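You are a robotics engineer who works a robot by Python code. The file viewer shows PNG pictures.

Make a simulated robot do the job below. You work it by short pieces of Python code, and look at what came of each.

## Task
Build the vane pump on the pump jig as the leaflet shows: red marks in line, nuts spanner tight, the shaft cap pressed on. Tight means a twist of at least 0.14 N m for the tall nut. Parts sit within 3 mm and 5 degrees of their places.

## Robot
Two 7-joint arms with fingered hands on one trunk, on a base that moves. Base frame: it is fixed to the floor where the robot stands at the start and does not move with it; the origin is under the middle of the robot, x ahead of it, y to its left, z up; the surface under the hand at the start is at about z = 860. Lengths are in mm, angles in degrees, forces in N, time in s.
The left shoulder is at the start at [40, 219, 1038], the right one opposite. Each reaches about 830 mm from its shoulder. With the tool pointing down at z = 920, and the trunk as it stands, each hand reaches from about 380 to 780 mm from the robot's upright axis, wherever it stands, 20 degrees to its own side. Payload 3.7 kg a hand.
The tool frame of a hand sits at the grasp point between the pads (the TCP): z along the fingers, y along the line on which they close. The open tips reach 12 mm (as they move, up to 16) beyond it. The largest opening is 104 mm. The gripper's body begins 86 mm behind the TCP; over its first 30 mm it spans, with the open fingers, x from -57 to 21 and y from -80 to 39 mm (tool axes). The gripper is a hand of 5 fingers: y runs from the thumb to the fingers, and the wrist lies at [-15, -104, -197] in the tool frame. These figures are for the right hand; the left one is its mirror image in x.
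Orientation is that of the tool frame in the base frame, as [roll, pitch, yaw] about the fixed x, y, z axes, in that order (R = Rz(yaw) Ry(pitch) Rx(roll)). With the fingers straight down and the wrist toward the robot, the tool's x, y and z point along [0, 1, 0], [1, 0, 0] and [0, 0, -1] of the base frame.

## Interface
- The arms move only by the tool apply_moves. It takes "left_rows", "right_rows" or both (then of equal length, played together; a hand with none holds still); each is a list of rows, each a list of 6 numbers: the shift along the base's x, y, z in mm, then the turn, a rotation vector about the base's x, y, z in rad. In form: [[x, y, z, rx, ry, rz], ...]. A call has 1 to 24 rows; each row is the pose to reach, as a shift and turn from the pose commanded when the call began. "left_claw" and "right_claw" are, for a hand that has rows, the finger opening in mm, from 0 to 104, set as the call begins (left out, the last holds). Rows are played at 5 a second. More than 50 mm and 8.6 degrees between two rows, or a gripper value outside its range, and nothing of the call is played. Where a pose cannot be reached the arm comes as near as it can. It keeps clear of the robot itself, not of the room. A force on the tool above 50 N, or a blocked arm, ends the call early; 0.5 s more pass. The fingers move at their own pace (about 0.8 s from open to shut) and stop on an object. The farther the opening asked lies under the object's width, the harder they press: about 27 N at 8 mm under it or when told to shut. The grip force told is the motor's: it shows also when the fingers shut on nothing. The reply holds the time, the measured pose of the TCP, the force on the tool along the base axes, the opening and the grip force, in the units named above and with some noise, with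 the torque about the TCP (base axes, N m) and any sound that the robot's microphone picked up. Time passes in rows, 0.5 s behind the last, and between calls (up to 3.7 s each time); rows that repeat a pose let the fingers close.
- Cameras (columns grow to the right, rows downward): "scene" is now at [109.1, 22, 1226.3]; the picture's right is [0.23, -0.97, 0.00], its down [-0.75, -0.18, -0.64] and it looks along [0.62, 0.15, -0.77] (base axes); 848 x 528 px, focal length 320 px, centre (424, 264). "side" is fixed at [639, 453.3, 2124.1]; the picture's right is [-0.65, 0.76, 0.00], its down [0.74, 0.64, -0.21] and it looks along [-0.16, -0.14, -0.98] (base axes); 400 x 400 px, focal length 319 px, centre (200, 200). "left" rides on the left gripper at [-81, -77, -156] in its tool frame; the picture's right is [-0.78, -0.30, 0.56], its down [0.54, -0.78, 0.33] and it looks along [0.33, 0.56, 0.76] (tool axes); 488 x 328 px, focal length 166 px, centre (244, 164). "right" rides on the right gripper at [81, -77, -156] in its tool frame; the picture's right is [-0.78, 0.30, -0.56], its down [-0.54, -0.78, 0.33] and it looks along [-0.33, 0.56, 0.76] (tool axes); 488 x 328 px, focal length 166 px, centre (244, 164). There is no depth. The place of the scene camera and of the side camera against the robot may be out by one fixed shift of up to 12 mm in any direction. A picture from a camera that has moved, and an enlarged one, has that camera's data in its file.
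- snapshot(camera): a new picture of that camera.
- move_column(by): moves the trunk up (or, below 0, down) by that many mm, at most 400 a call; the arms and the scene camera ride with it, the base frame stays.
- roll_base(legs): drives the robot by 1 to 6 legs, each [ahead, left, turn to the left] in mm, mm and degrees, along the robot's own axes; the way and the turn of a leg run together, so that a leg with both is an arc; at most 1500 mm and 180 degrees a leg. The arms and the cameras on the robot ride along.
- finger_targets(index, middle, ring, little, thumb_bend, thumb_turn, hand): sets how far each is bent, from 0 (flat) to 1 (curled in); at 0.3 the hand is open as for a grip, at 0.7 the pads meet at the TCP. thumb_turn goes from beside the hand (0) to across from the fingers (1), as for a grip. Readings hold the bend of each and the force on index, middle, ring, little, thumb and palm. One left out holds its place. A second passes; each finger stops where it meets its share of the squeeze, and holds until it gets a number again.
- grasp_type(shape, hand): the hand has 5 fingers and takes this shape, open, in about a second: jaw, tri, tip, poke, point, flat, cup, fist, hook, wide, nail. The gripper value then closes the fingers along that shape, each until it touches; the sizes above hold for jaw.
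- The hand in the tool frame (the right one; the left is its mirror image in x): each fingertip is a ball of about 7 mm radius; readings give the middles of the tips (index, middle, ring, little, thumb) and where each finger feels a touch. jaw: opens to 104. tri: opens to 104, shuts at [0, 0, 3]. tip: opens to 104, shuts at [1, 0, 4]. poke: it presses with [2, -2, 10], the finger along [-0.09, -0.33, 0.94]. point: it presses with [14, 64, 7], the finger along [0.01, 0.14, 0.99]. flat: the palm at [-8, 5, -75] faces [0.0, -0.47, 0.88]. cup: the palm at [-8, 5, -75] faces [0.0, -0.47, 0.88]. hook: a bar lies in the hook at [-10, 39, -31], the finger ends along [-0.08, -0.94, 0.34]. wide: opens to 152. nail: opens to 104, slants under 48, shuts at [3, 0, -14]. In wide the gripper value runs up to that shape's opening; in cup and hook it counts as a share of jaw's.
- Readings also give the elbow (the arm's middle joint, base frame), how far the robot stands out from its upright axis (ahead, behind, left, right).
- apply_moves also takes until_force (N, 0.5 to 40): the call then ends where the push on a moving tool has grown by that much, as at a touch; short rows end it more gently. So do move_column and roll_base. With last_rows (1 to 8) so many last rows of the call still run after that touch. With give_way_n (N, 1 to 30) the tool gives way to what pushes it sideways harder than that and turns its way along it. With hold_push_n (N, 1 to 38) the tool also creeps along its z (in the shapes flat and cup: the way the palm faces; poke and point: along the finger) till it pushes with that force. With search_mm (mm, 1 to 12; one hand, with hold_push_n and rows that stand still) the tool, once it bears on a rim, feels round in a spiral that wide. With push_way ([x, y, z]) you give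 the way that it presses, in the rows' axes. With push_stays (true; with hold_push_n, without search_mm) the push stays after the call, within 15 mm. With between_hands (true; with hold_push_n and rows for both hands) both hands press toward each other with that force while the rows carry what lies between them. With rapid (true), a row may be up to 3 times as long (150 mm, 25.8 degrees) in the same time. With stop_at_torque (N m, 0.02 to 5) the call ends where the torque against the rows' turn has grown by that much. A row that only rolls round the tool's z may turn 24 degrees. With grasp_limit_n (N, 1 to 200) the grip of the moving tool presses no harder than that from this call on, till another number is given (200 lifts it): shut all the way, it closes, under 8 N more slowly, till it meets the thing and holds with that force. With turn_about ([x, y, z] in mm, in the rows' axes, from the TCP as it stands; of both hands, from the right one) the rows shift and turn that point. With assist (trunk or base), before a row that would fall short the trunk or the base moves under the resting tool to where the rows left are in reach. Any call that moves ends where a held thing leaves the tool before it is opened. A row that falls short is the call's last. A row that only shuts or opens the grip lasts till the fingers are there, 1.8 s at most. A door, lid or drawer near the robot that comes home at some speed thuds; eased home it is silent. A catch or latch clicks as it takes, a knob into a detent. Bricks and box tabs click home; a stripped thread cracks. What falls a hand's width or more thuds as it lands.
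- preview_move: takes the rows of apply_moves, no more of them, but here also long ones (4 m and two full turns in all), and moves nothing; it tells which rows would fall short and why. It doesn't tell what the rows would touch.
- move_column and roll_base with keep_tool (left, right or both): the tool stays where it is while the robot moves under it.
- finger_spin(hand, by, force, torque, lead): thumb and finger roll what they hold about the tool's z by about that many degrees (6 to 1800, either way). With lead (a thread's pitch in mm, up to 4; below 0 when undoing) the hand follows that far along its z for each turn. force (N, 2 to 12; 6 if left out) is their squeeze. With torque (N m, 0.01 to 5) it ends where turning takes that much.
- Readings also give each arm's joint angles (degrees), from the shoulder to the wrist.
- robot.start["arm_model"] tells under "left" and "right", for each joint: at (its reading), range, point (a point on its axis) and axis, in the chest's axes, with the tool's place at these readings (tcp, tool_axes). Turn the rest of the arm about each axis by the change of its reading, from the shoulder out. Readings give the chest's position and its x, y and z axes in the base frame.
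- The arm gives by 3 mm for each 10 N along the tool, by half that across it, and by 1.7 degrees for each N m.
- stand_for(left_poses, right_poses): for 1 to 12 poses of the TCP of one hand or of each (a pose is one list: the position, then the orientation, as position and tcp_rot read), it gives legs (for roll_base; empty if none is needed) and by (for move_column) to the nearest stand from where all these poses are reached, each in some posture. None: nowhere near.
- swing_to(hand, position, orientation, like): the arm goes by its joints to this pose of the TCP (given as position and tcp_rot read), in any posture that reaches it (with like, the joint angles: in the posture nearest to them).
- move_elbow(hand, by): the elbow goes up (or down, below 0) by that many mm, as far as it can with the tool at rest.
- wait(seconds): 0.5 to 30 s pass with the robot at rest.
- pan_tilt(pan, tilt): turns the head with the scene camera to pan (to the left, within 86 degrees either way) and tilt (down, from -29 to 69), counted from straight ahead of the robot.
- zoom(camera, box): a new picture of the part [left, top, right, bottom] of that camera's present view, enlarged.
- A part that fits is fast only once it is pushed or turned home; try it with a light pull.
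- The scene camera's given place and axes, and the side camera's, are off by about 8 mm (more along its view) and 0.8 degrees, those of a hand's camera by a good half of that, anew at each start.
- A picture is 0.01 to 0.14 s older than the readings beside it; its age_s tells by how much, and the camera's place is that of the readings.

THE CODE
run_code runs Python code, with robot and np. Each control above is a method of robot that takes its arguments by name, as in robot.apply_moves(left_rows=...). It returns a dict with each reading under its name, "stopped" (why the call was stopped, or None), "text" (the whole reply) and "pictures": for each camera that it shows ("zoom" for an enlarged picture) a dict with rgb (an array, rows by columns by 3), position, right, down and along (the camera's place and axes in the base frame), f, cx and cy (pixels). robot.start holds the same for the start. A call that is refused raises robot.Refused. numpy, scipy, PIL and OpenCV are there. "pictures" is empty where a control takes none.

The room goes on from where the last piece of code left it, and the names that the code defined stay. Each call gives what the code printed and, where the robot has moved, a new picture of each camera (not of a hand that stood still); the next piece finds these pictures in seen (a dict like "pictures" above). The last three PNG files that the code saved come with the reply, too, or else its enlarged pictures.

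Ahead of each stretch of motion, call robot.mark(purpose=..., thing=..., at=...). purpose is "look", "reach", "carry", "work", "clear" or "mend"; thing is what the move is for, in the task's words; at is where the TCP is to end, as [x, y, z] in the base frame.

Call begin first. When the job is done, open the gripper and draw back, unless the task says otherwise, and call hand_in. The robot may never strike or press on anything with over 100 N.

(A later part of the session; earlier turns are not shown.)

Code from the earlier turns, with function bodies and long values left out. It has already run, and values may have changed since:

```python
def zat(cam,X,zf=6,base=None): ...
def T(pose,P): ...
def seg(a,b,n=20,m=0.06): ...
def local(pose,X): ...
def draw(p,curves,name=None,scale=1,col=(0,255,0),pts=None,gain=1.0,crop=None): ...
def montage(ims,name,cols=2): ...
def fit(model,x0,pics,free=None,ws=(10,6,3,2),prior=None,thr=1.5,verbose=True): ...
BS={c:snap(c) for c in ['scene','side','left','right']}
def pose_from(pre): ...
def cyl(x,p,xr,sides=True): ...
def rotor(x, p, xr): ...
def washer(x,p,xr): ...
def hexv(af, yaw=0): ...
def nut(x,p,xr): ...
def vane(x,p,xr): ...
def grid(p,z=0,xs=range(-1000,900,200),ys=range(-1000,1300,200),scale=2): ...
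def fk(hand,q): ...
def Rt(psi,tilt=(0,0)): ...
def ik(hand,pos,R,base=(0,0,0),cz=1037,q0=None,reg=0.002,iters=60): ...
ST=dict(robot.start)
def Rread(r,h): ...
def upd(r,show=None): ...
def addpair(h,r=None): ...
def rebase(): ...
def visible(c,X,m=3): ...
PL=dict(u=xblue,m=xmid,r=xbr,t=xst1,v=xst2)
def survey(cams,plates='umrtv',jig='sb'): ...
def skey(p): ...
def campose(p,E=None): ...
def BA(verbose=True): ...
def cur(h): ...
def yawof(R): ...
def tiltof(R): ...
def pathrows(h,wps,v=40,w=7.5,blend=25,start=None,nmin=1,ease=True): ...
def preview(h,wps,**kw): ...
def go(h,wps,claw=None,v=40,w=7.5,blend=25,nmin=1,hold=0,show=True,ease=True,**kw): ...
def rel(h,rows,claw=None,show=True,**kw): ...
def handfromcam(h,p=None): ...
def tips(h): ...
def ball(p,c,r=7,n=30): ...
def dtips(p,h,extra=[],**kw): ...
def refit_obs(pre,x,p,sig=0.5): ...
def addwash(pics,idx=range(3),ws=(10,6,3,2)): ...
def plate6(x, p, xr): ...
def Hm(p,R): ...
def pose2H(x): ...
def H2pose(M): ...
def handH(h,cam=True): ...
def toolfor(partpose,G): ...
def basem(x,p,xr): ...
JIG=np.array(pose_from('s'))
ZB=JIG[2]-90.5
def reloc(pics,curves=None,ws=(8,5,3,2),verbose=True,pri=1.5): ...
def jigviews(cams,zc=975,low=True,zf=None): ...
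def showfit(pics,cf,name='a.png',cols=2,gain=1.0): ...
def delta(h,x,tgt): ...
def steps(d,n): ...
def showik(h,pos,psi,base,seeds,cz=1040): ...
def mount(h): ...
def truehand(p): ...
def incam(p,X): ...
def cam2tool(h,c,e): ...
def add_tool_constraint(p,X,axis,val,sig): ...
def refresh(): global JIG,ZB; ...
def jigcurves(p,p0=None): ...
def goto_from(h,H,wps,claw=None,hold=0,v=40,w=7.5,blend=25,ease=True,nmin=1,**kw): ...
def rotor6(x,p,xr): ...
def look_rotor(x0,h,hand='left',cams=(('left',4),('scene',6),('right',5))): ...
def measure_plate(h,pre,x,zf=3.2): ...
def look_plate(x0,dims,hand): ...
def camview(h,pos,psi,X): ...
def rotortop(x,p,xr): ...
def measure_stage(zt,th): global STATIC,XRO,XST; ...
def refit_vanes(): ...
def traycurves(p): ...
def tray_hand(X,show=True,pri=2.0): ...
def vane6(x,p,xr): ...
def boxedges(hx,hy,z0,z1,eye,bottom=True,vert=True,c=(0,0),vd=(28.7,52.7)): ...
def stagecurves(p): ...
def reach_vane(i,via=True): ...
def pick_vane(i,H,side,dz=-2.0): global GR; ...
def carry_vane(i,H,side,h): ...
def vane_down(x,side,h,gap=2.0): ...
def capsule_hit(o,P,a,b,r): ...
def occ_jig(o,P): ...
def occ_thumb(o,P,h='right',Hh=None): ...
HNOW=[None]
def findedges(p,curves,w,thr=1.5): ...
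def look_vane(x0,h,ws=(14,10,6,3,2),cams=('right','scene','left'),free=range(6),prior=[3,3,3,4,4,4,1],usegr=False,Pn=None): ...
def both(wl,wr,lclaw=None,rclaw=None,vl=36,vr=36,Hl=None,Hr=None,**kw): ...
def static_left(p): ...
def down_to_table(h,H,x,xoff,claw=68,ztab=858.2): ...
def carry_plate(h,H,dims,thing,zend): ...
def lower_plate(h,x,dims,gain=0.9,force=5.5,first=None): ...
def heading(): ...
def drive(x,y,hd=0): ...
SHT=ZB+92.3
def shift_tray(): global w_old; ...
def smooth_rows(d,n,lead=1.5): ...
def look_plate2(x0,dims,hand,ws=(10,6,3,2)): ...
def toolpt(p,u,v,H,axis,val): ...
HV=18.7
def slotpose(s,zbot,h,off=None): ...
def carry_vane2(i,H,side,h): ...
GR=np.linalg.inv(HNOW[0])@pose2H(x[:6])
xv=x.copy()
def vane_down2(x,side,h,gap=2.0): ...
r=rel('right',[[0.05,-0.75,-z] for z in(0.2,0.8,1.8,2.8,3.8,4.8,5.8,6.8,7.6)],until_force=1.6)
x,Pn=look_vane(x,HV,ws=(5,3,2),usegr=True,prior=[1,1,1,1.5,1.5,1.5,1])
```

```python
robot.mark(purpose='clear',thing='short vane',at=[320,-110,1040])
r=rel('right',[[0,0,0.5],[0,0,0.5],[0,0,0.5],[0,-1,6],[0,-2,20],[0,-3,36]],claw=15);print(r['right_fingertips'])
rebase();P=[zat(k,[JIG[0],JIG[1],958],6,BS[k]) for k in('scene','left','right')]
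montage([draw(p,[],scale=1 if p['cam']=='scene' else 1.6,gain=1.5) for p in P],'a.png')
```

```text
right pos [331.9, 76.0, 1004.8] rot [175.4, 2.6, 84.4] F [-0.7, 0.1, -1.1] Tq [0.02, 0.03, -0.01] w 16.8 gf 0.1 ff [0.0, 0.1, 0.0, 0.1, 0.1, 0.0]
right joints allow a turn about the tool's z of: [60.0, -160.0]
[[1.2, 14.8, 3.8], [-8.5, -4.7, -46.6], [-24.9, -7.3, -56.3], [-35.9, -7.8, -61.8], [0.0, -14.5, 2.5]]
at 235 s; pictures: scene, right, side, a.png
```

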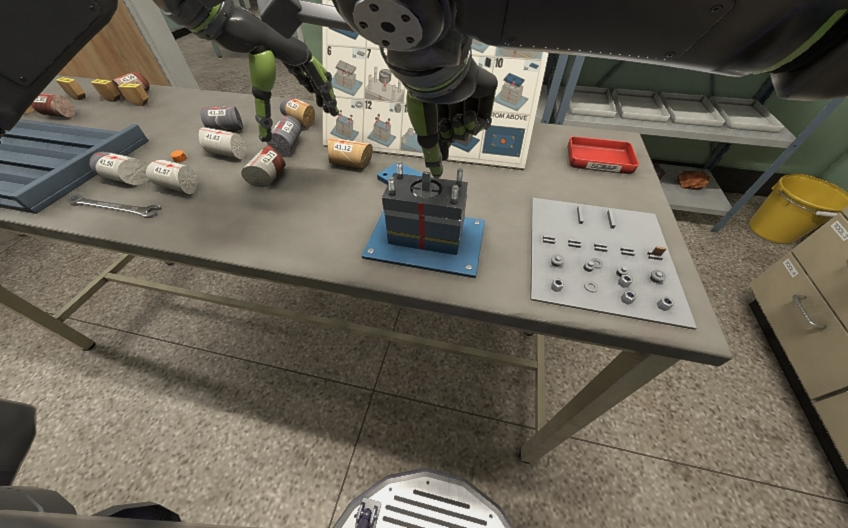

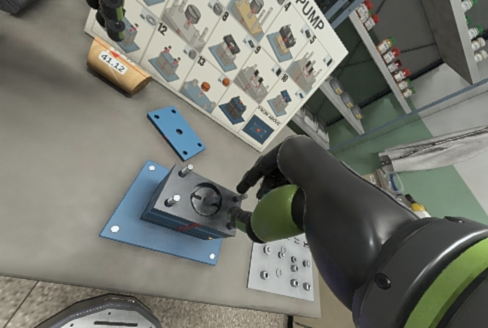

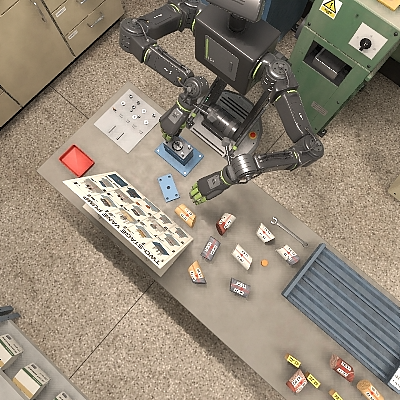

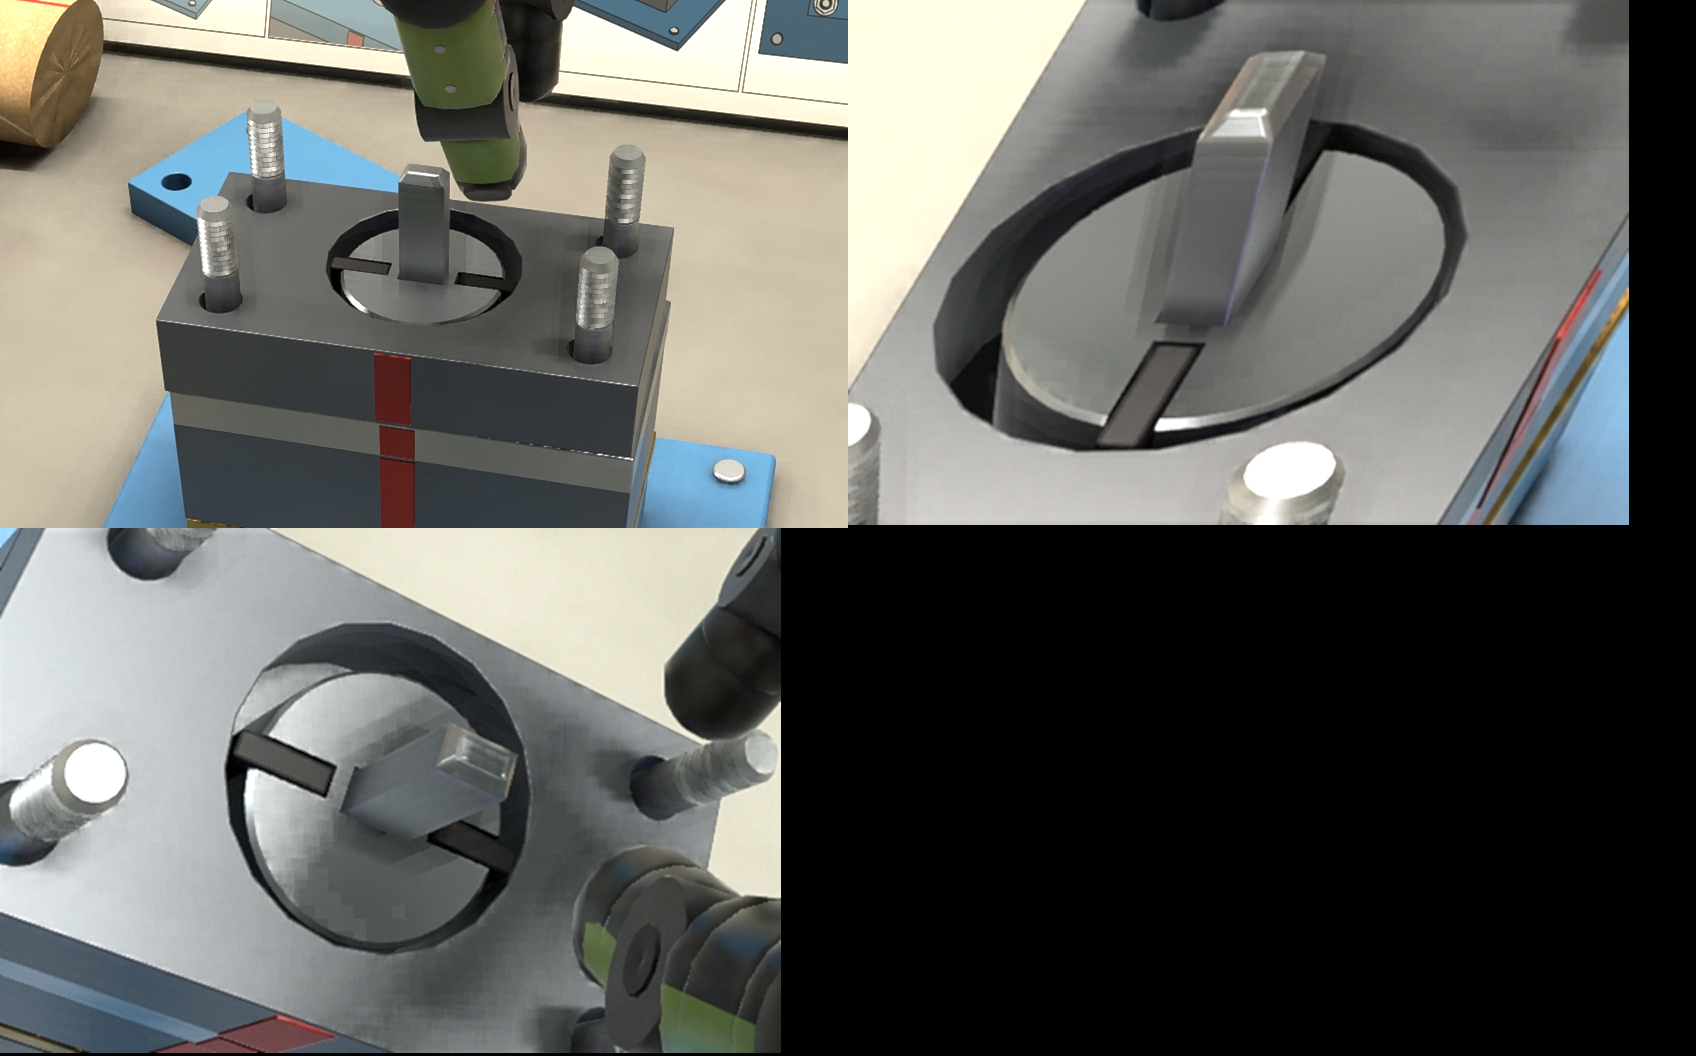

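```python
print(PL['u'])
u=PL['u']
near,far=jigviews(['scene','left','right'],940,zf=4);reloc(near+far,stagecurves,verbose=False)
Pu=[zat(k,u[:3],zf,BS[k]) for k,zf in(('left',5),('right',5),('scene',6))]
xu=fit(plate6,[*u[:4],0,0,11.9,6.7,0],Pu[:2],free=[0,1,2,3,6,7],ws=(8,5,3,2))
Pl=zat('left',[540,170,865],2.5,BS['left'])
showfit(Pu+[Pl],lambda p:plate6(xu,p,xu)+[seg((556,-54,859.5),(556,369,859.5),60)],gain=1.3)
```

```text
[471.51 159.89 870.05 -28.02  28.89  52.84  11.9    4.75   6.6    0.01   0.1 ]
fit [471.38 159.53 870.99 -28.03   0.     0.    11.5    6.52   0.  ] n 398 med 0.43 inl 0.96
at 235 s; pictures: a.png
```

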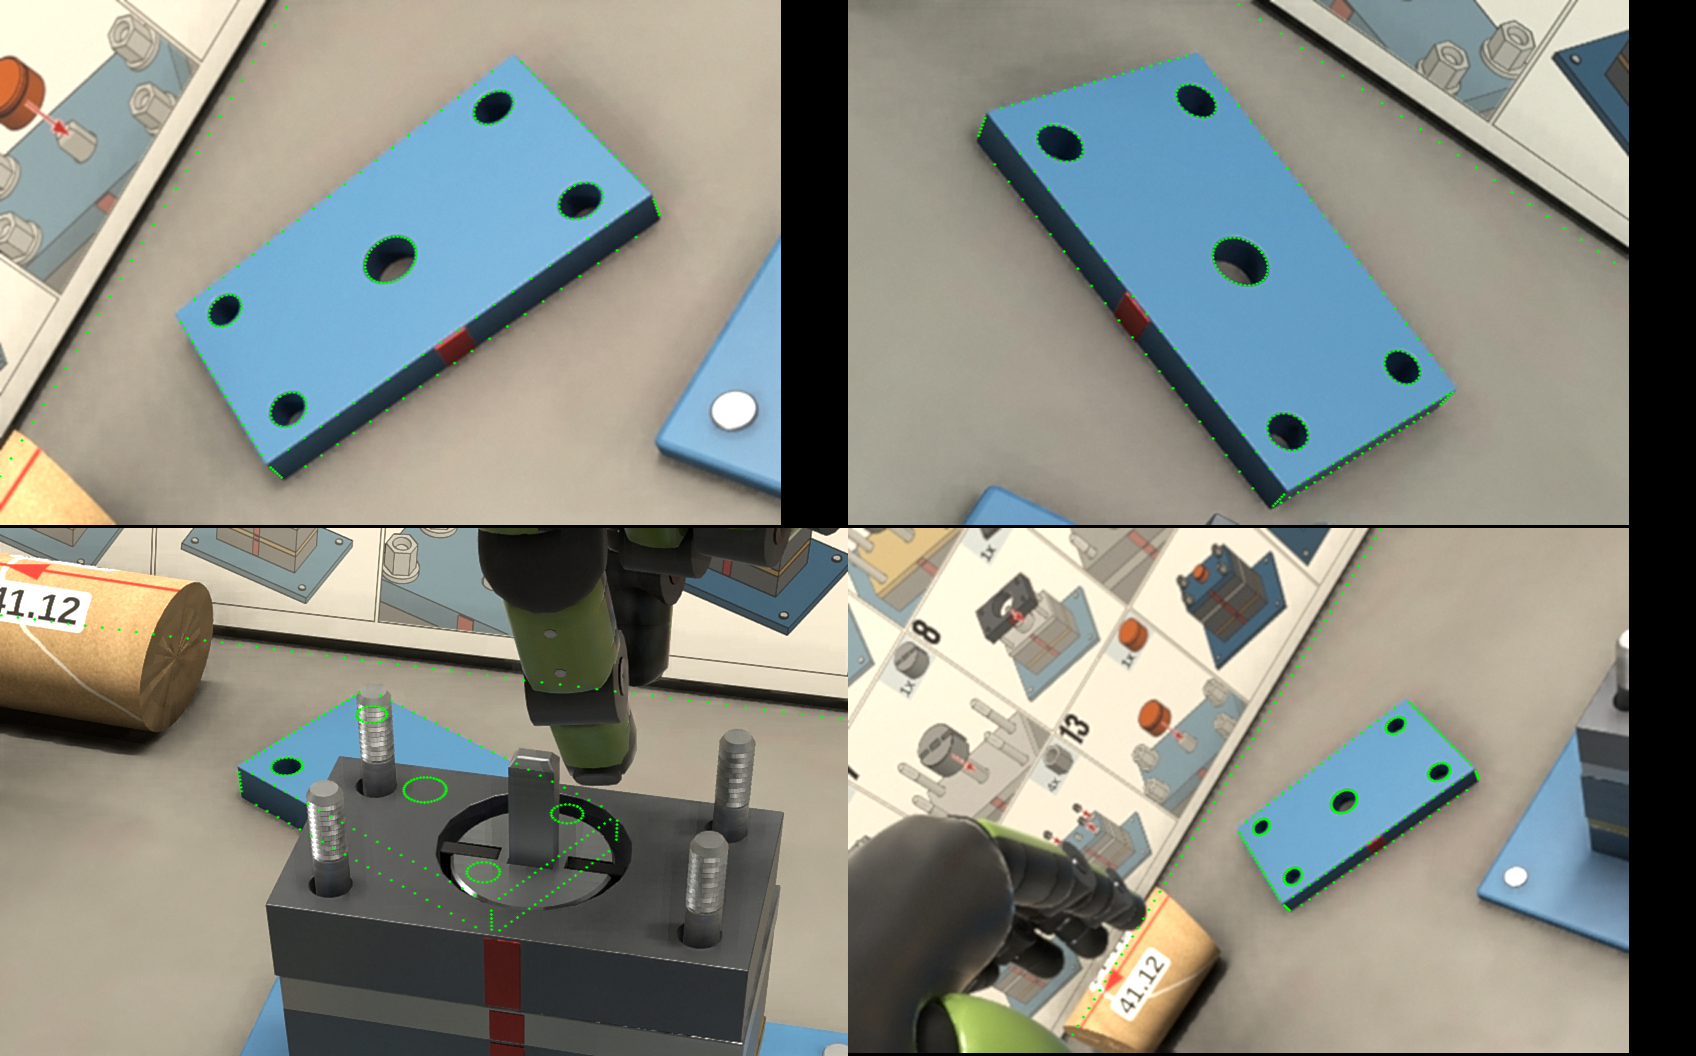

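```python
o=cur('right')[0]
r=go('right',[(o+[0,-20,14],None),((320,-110,1040),Rt(10))],v=36)
R=Rt(xu[3]);p=np.r_[xu[:2],908]-R@[2.5,-0.7,0]
robot.mark(purpose='reach',thing='blue cover',at=[float(p[0]),float(p[1]),872.5])
r=go('left',[(p+[-8,12,50],R),(p,R)],v=32,claw=70,hold=1);print(r['left_fingertips']);addpair('left')
rebase();a=zat('left',xu[:3],3,BS['left']);b=zat('left',[334,94,900],2,BS['left'])
reloc([a,b],lambda p:jigcurves(p)+plate6(xu,p,xu));H=truehand(a);print(H[:3,3],yawof(H[:3,:3]),tiltof(H[:3,:3]))
showfit([a,b],lambda p:jigcurves(p)+plate6(xu,p,xu))
```

```text
right pos [320.9, -109.0, 1039.7] rot [179.8, -0.3, 100.0] F [0.7, 0.0, 0.3] Tq [0.04, 0.0, -0.03] w 16.8 gf 0.0 ff [0.1, 0.1, 0.0, 0.0, 0.1, 0.0]
right joints allow a turn about the tool's z of: [140.0, -150.0]
left pos [470.6, 158.8, 907.1] rot [-180.0, -0.2, 61.9] F [-0.2, -0.3, -0.2] Tq [-0.02, -0.01, -0.03] w 71.4 gf 0.1 ff [0.1, 0.0, 0.1, 0.1, 0.0, 0.0]
left joints allow a turn about the tool's z of: [70.0, -130.0]
[[-6.1, 42.1, 3.5], [10.9, 42.7, 4.5], [28.2, 41.7, 0.3], [43.6, 44.8, -13.0], [0.2, -43.0, 2.6]]
reloc left [ 2.11  1.08 -0.02  0.29 -0.16 -0.02] n 329 med 0.2 inl 0.96
[470.55 158.24 906.55] -28.04902144489116 [-0.03 -0.25]
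at 240 s; pictures: scene, right, left, side, a.png
```

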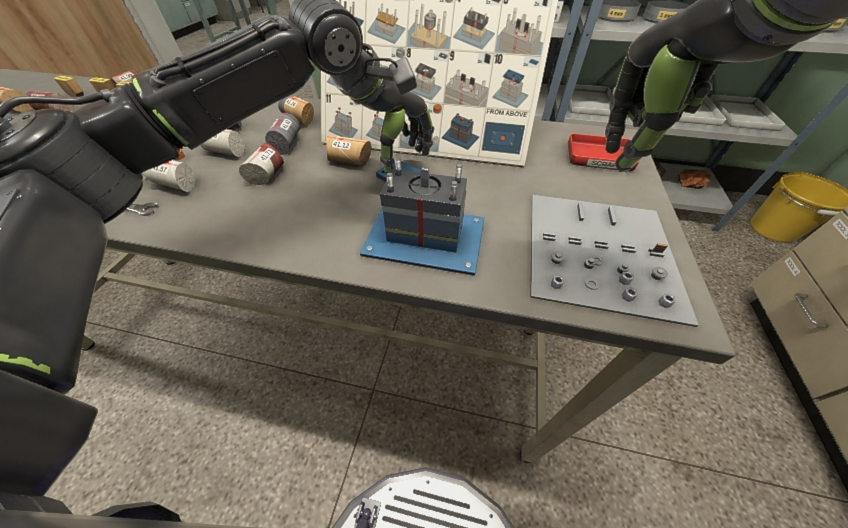

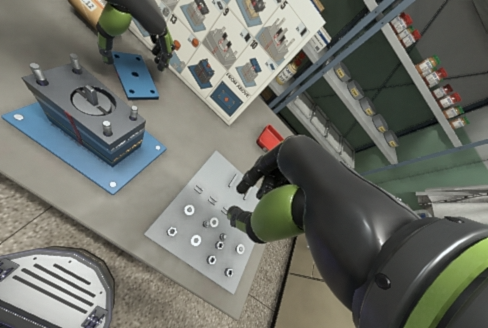

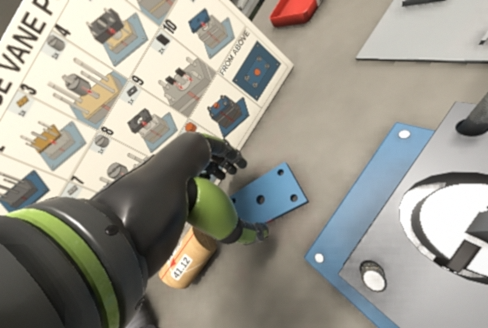

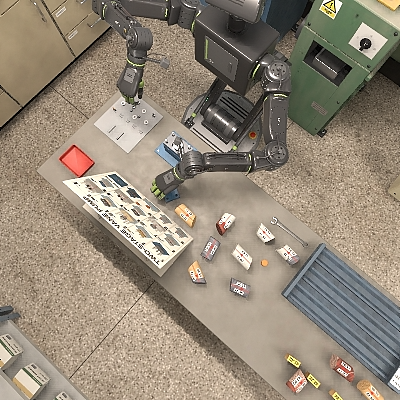

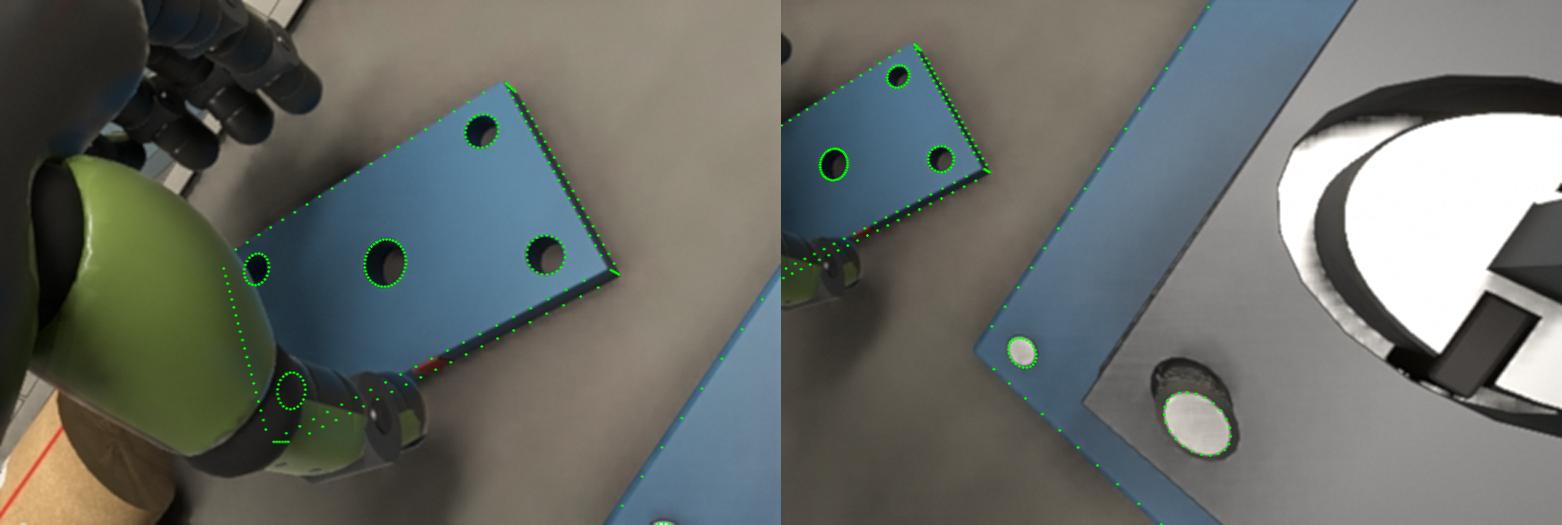

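```python
R=Rt(xu[3]);p=np.r_[xu[:2],859.5+19]-R@[2.5,-0.7,0]
r=goto_from('left',H,[(p+[0,0,12],R),(p,R)],v=16,show=False)
r=rel('left',[[0,0,-z] for z in(2,3.5,5,6,7,8,9,10)],until_force=1.8);print(r['left_fingertips'],r.get('left_touch'))
r=rel('left',[[0,0,0.5]]*3,claw=44);print(r['left_fingertips'],r.get('left_touch'))
rebase();a=zat('left',xu[:3],2.5,BS['left']);H=handH('left')
x=fit(plate6,xu,[a],free=[0,1,2,3],ws=(12,8,5,3,2));GR=np.linalg.inv(H)@pose2H(x[:6]);print(GR)
b=zat('right',xu[:3],6,BS['right'])
showfit([a,b],lambda p:plate6(x,p,x))
```

```text
left joints allow a turn about the tool's z of: [80.0, -140.0]
left pos [470.2, 157.2, 871.6] rot [179.9, -0.2, 61.9] F [0.2, 0.4, 1.6] Tq [-0.03, -0.09, 0.01] w 71.3 gf 0.1 ff [0.1, 1.6, 0.0, 0.1, 0.0, 0.1]
left joints allow a turn about the tool's z of: [80.0, -140.0]
[[-6.1, 42.1, 3.5], [10.9, 42.7, 4.5], [28.2, 41.7, 0.3], [43.6, 44.8, -13.0], [0.2, -43.0, 2.6]] [None, [8.2, 42.7, 11.9], None, None, None]
left pos [470.4, 157.7, 871.2] rot [-179.8, -0.1, 62.0] F [0.0, 0.2, 2.3] Tq [-0.01, -0.1, 0.01] w 47.7 gf 15.0 ff [11.9, 6.9, 3.1, 0.1, 19.2, 0.0]
left joints allow a turn about the tool's z of: [80.0, -140.0]
[[-6.2, 33.1, 3.7], [11.5, 32.9, 2.6], [28.4, 33.4, 0.2], [42.6, 29.3, -12.2], [-2.4, -34.0, 3.9]] [[-6.6, 30.4, 5.7], [10.0, 29.0, 5.2], [27.4, 28.0, -0.6], None, [-1.2, -28.9, 3.5]]
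fit [471.72 159.61 872.12 -25.9    0.     0.    11.5    6.52   0.  ] n 121 med 0.17 inl 0.99
[[ 0.04  1.    0.    2.24]
 [ 1.   -0.04 -0.   -0.14]
 [-0.    0.   -1.   -1.16]
 [ 0.    0.    0.    1.  ]]
at 244 s; pictures: scene, left, side, a.png
```

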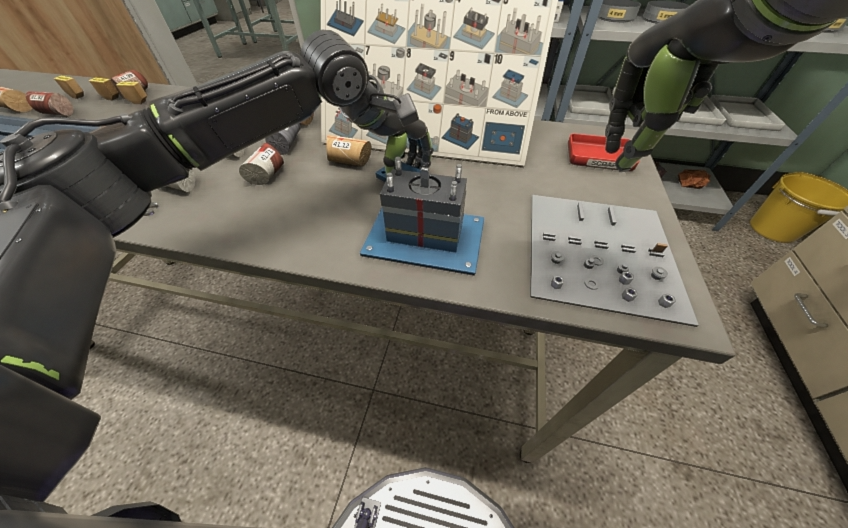

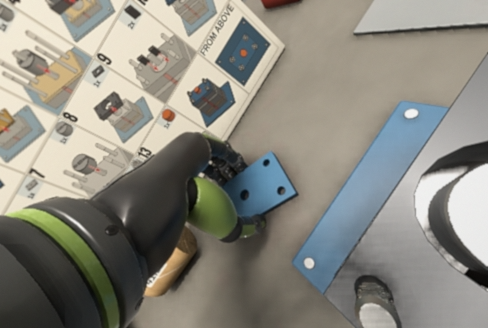

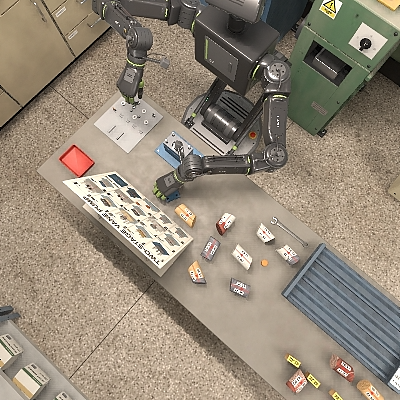

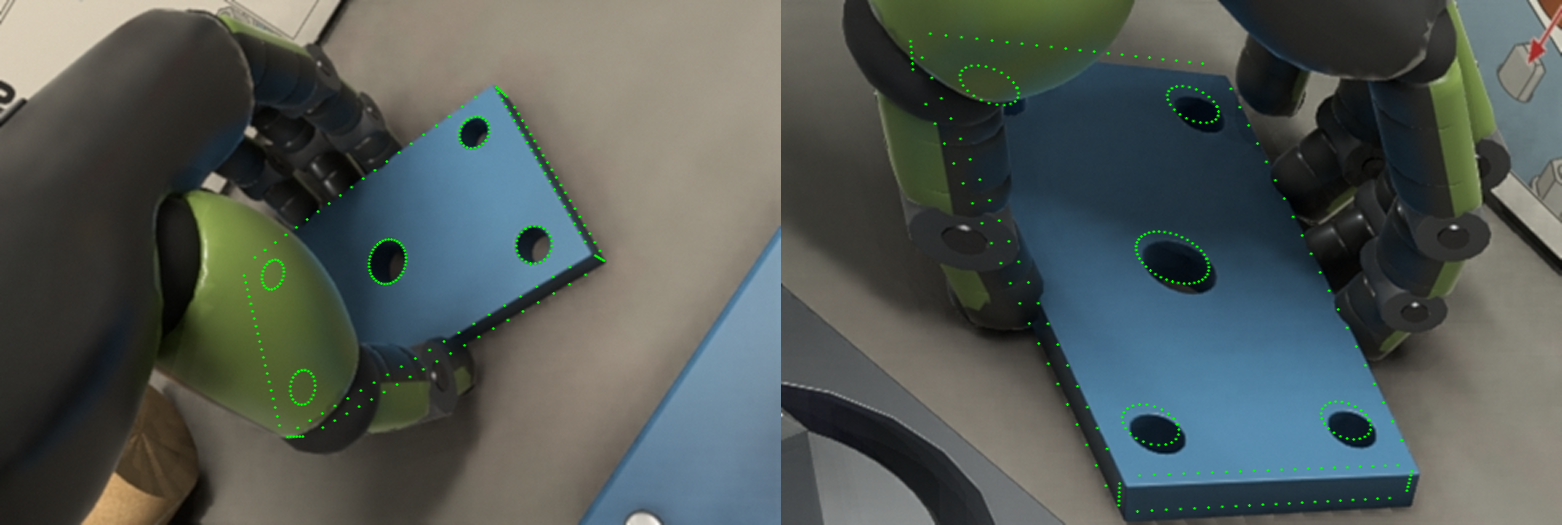

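```python
DU=[11.8,6.6,0]
p,R=toolfor([JIG[0],JIG[1],SHT+DU[0]+7,JIG[3],0,0],GR);R=Rt(yawof(R));o=H[:3,3]
robot.mark(purpose='carry',thing='blue cover',at=[float(p[0]),float(p[1]),967.0])
r=goto_from('left',H,[(o+[0,0,12],None),(o+[-3,0,45],None)],v=16);print(r.get('left_touch'))
if r['left_finger_force']>8:
    r=upd(robot.finger_targets(little=0.25,hand='left'),['left']);print(r['left_fingertips'])
    o=cur('left')[0];d=o[:2]-p[:2];L=np.linalg.norm(d);mid=p[:2]+d/L*125
    r=go('left',[((*mid,p[2]+10),Rt(-15)),((*(p[:2]+d/L*15),p[2]+10),R),(p,R)],v=26,hold=1);addpair('left');print(r.get('left_touch'))
    x=look_plate2(H2pose(handH('left')@GR),DU,'left',ws=(14,10,6,3,2))
```

```text
left pos [469.1, 157.3, 916.1] rot [-179.7, -0.1, 61.9] F [-0.3, 0.2, -1.7] Tq [0.01, 0.03, -0.02] w 48.8 gf 16.6 ff [9.9, 5.4, 2.9, 0.1, 18.3, 0.1]
left joints allow a turn about the tool's z of: [70.0, -130.0]
[[-6.0, 28.0, 4.3], [10.6, 28.7, 4.0], [27.8, 28.0, 0.0], None, [0.0, -29.8, 3.9]]
left pos [469.2, 157.7, 916.0] rot [-179.5, -0.2, 62.0] F [-0.4, 0.9, -1.7] Tq [0.0, 0.03, 0.0] w 52.5 gf 17.2 ff [10.0, 4.7, 2.6, 0.0, 17.3, 0.0]
[[-6.9, 33.2, 4.3], [11.4, 32.8, 4.4], [28.4, 33.4, 0.2], [43.3, 55.2, -18.0], [0.4, -34.1, 3.5]]
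left pos [333.5, 91.5, 999.7] rot [179.8, 0.0, 88.0] F [0.2, 0.0, -2.5] Tq [-0.03, -0.01, 0.0] w 52.5 gf 17.4 ff [10.0, 4.7, 2.6, 0.1, 17.3, 0.0]
left joints allow a turn about the tool's z of: [160.0, -140.0]
[[-7.4, 27.6, 3.8], [10.8, 28.6, 4.5], [28.3, 28.4, 1.4], None, [0.3, -30.1, 3.0]]
fit [332.11  93.79 998.52  -1.06  -1.5   -0.24  11.8    6.6    0.  ] n 223 med 0.34 inl 0.91
fit [332.1   93.76 998.58  -1.13  -1.57  -0.04  11.8    6.6    0.  ] n 378 med 0.2 inl 0.94
bottom offset [-1.68 -0.65] over shaft top 4.88 over stack 31.38 yaw -1.26 tilt [-1.57 -0.04]
at 249 s; pictures: scene, left, side, a.png
```

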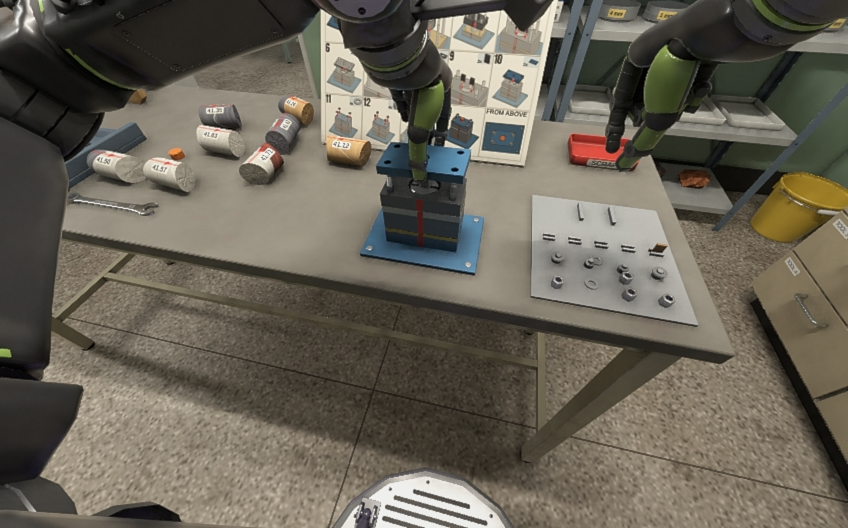

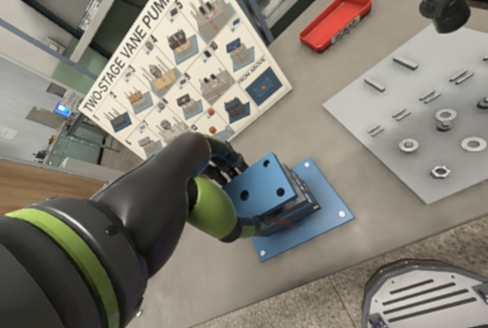

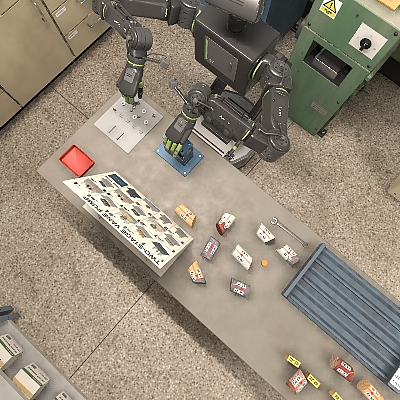

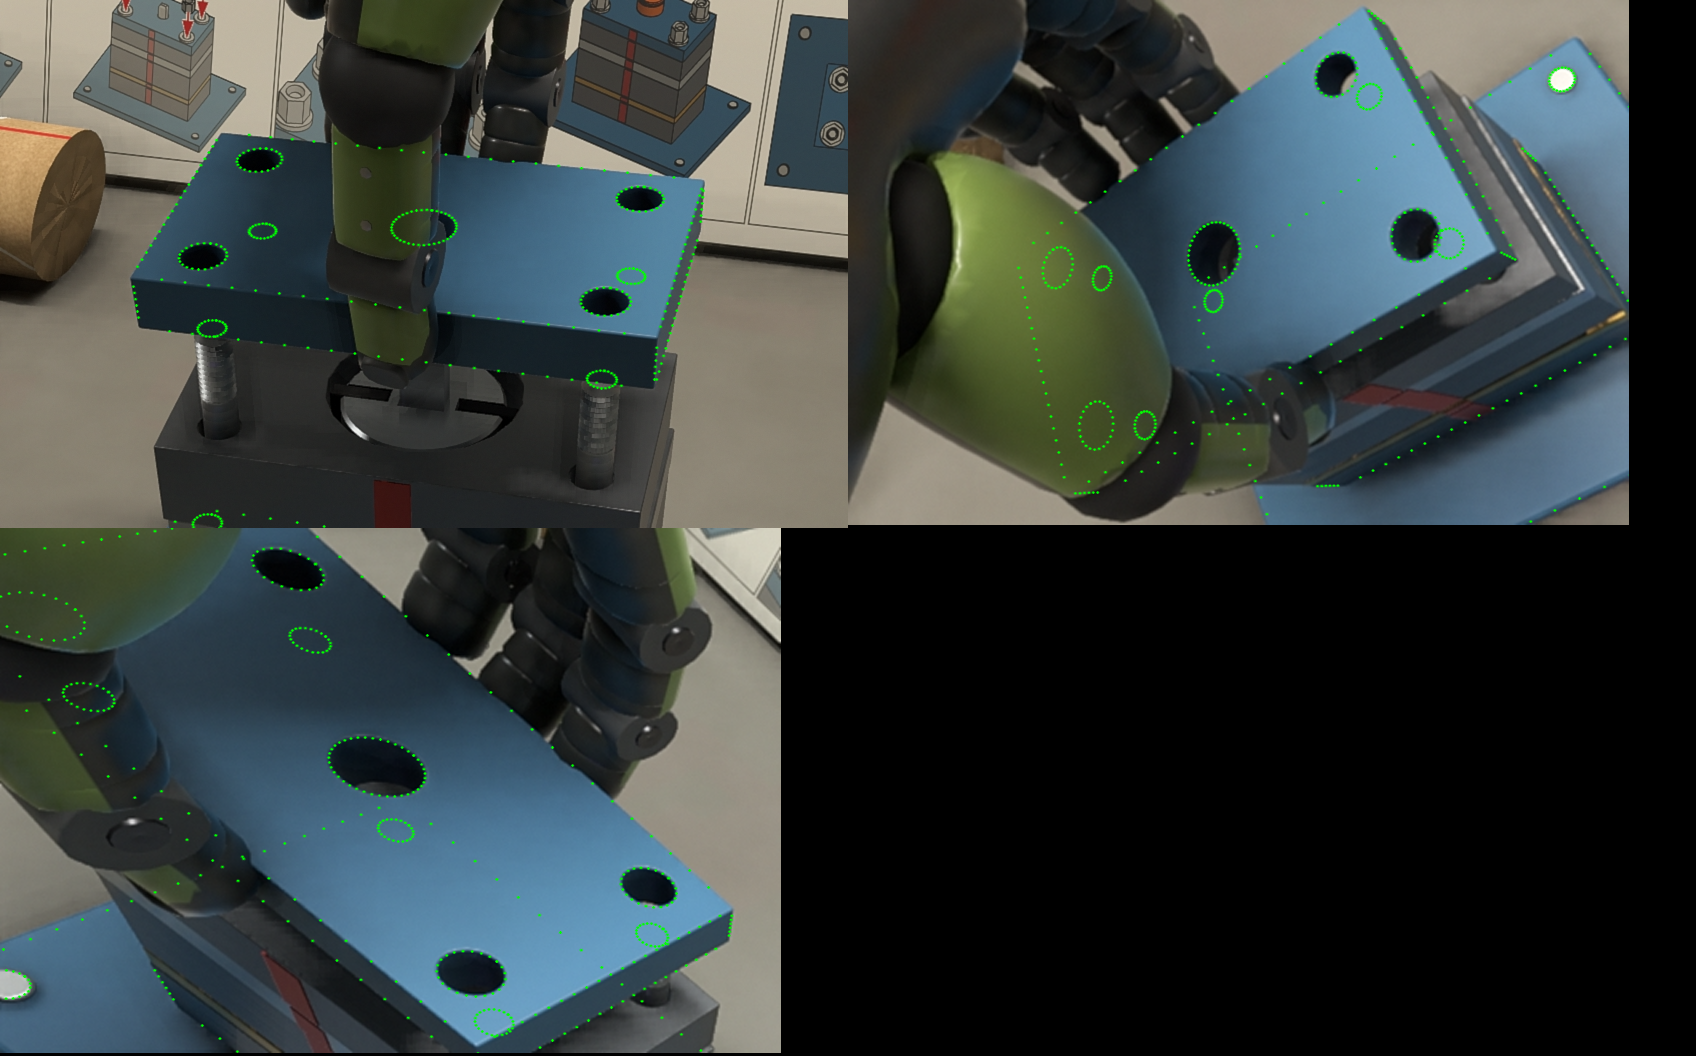

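```python
tg=[JIG[0],JIG[1],SHT+DU[0]+2.0,JIG[3],0,0]
d=delta('left',x[:6],tg);print(d)
r=rel('left',[d*0.5,d,d])
x=look_plate2(tg,DU,'left')
```

```text
[ 1.74  0.33 -2.94  0.03  0.    0.02]
left pos [334.4, 91.5, 997.3] rot [179.8, -1.5, 89.3] F [-1.2, -0.2, -1.6] Tq [-0.01, -0.02, 0.02] w 52.5 gf 17.3 ff [9.9, 4.7, 2.6, 0.0, 17.2, 0.0]
left joints allow a turn about the tool's z of: [160.0, -130.0]
fit [334.42  95.14 995.36  -0.13  -0.61  -0.42  11.8    6.6    0.  ] n 206 med 0.26 inl 0.89
fit [334.3   95.11 995.47   0.01  -0.63   0.22  11.8    6.6    0.  ] n 371 med 0.33 inl 0.92
bottom offset [0.47 0.89] over shaft top 1.77 over stack 28.27 yaw -0.11 tilt [-0.63  0.22]
at 250 s; pictures: scene, side, a.png
```

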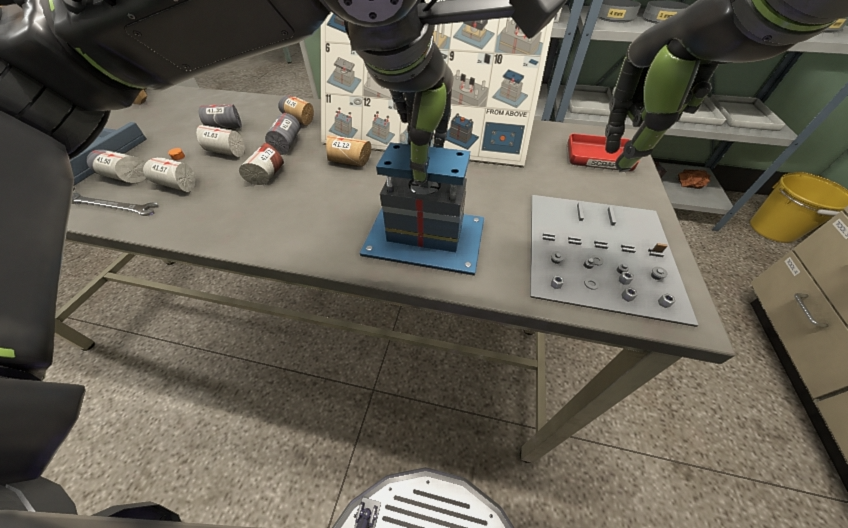

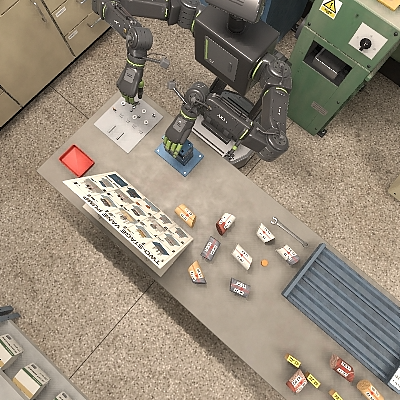

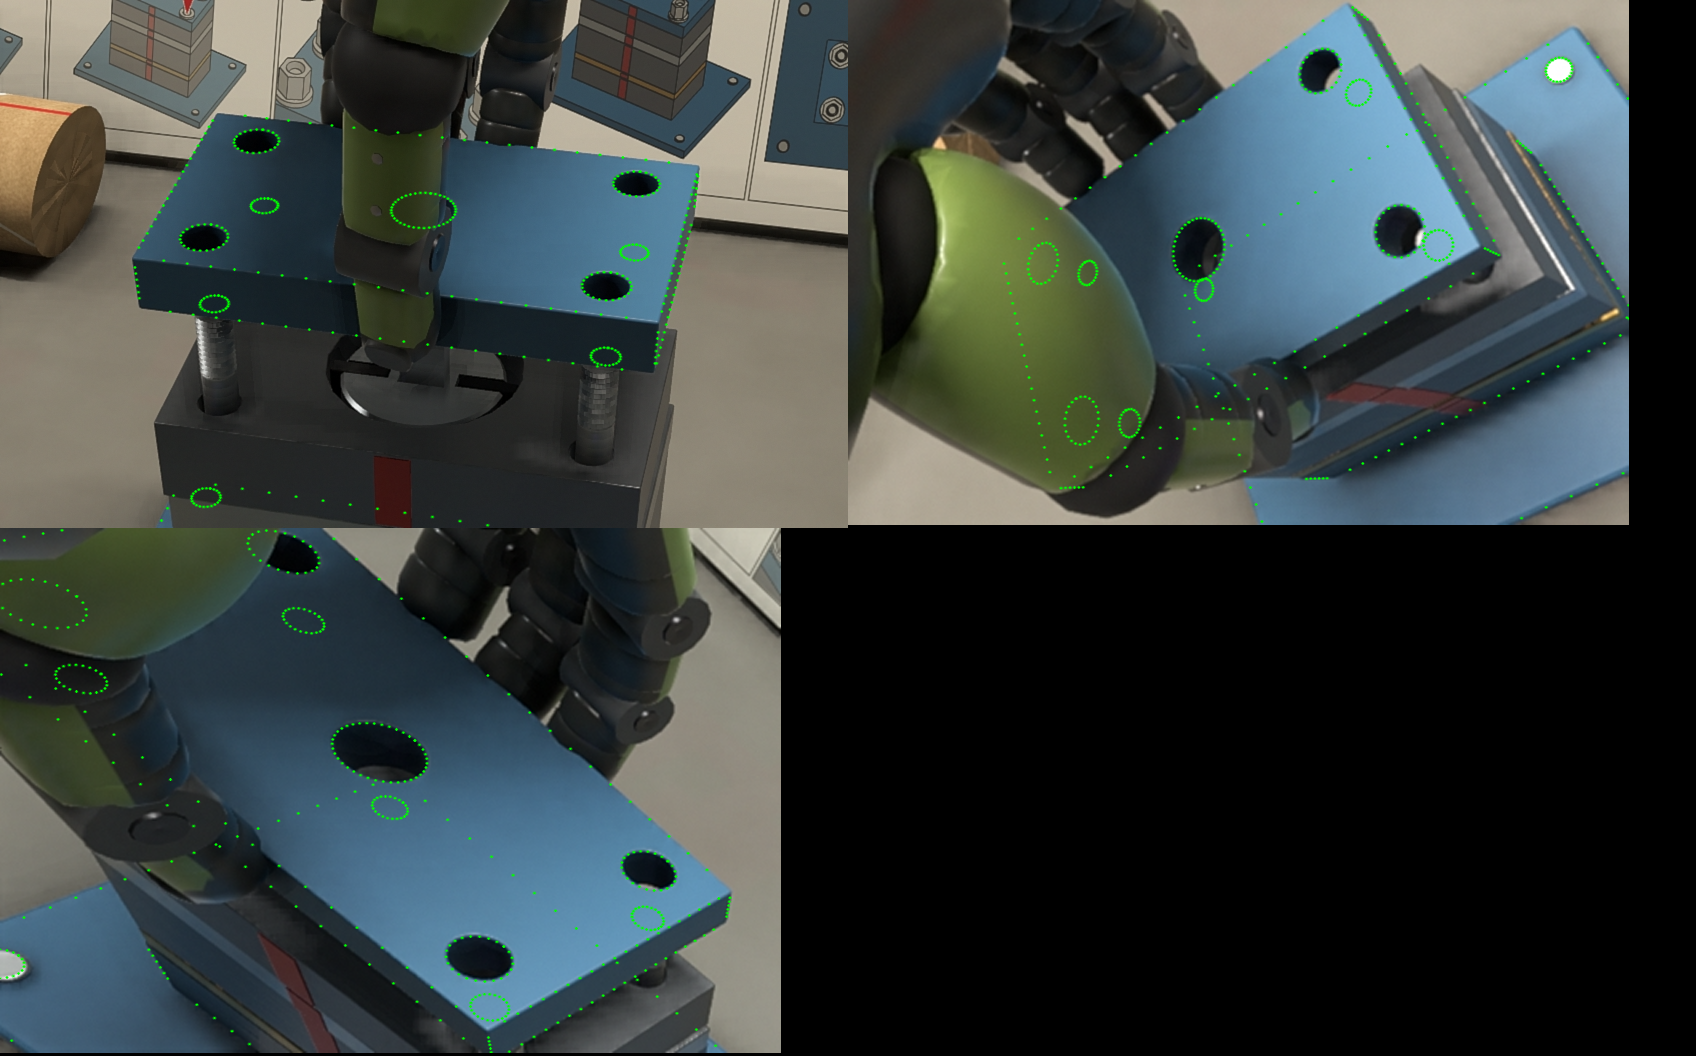

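```python
z0=ST['left_position'][2]
r=lower_plate('left',x,DU,gain=0.8,force=5.0)
x=look_plate2([JIG[0],JIG[1],x[2]+ST['left_position'][2]-z0,JIG[3],0,0],DU,'left')
```

```text
left pos [333.2, 92.0, 975.7] rot [179.8, -1.5, 89.2] F [2.4, 0.1, -0.6] Tq [-0.01, 0.0, -0.02] w 52.5 gf 17.1 ff [10.0, 5.2, 2.9, 0.1, 16.5, 0.0]
STOPPED: stopped in row 7 (left hand): the force on the tool changed by as much as was asked; the commanded pose now lies on the row's line, as far along as the tool got
left joints allow a turn about the tool's z of: [200.0, -140.0] | stopped in row 7 (left hand): the force on the tool changed by as much as was asked; the commanded pose now lies on the row's line, as far along as the tool got
[[-7.7, 29.0, 3.8], [11.6, 28.3, 3.6], [28.0, 27.6, 0.7], None, [-0.6, -28.9, 2.9]]
fit [332.61  93.67 976.13   0.2    0.1   -0.08  11.8    6.6    0.  ] n 280 med 0.22 inl 0.94
fit [332.66  93.67 976.11   0.17   0.08  -0.07  11.8    6.6    0.  ] n 397 med 0.17 inl 0.96
bottom offset [-1.11 -0.41] over shaft top -17.59 over stack 8.91 yaw 0.04 tilt [ 0.08 -0.07]
at 252 s; pictures: scene, left, side, a.png
```

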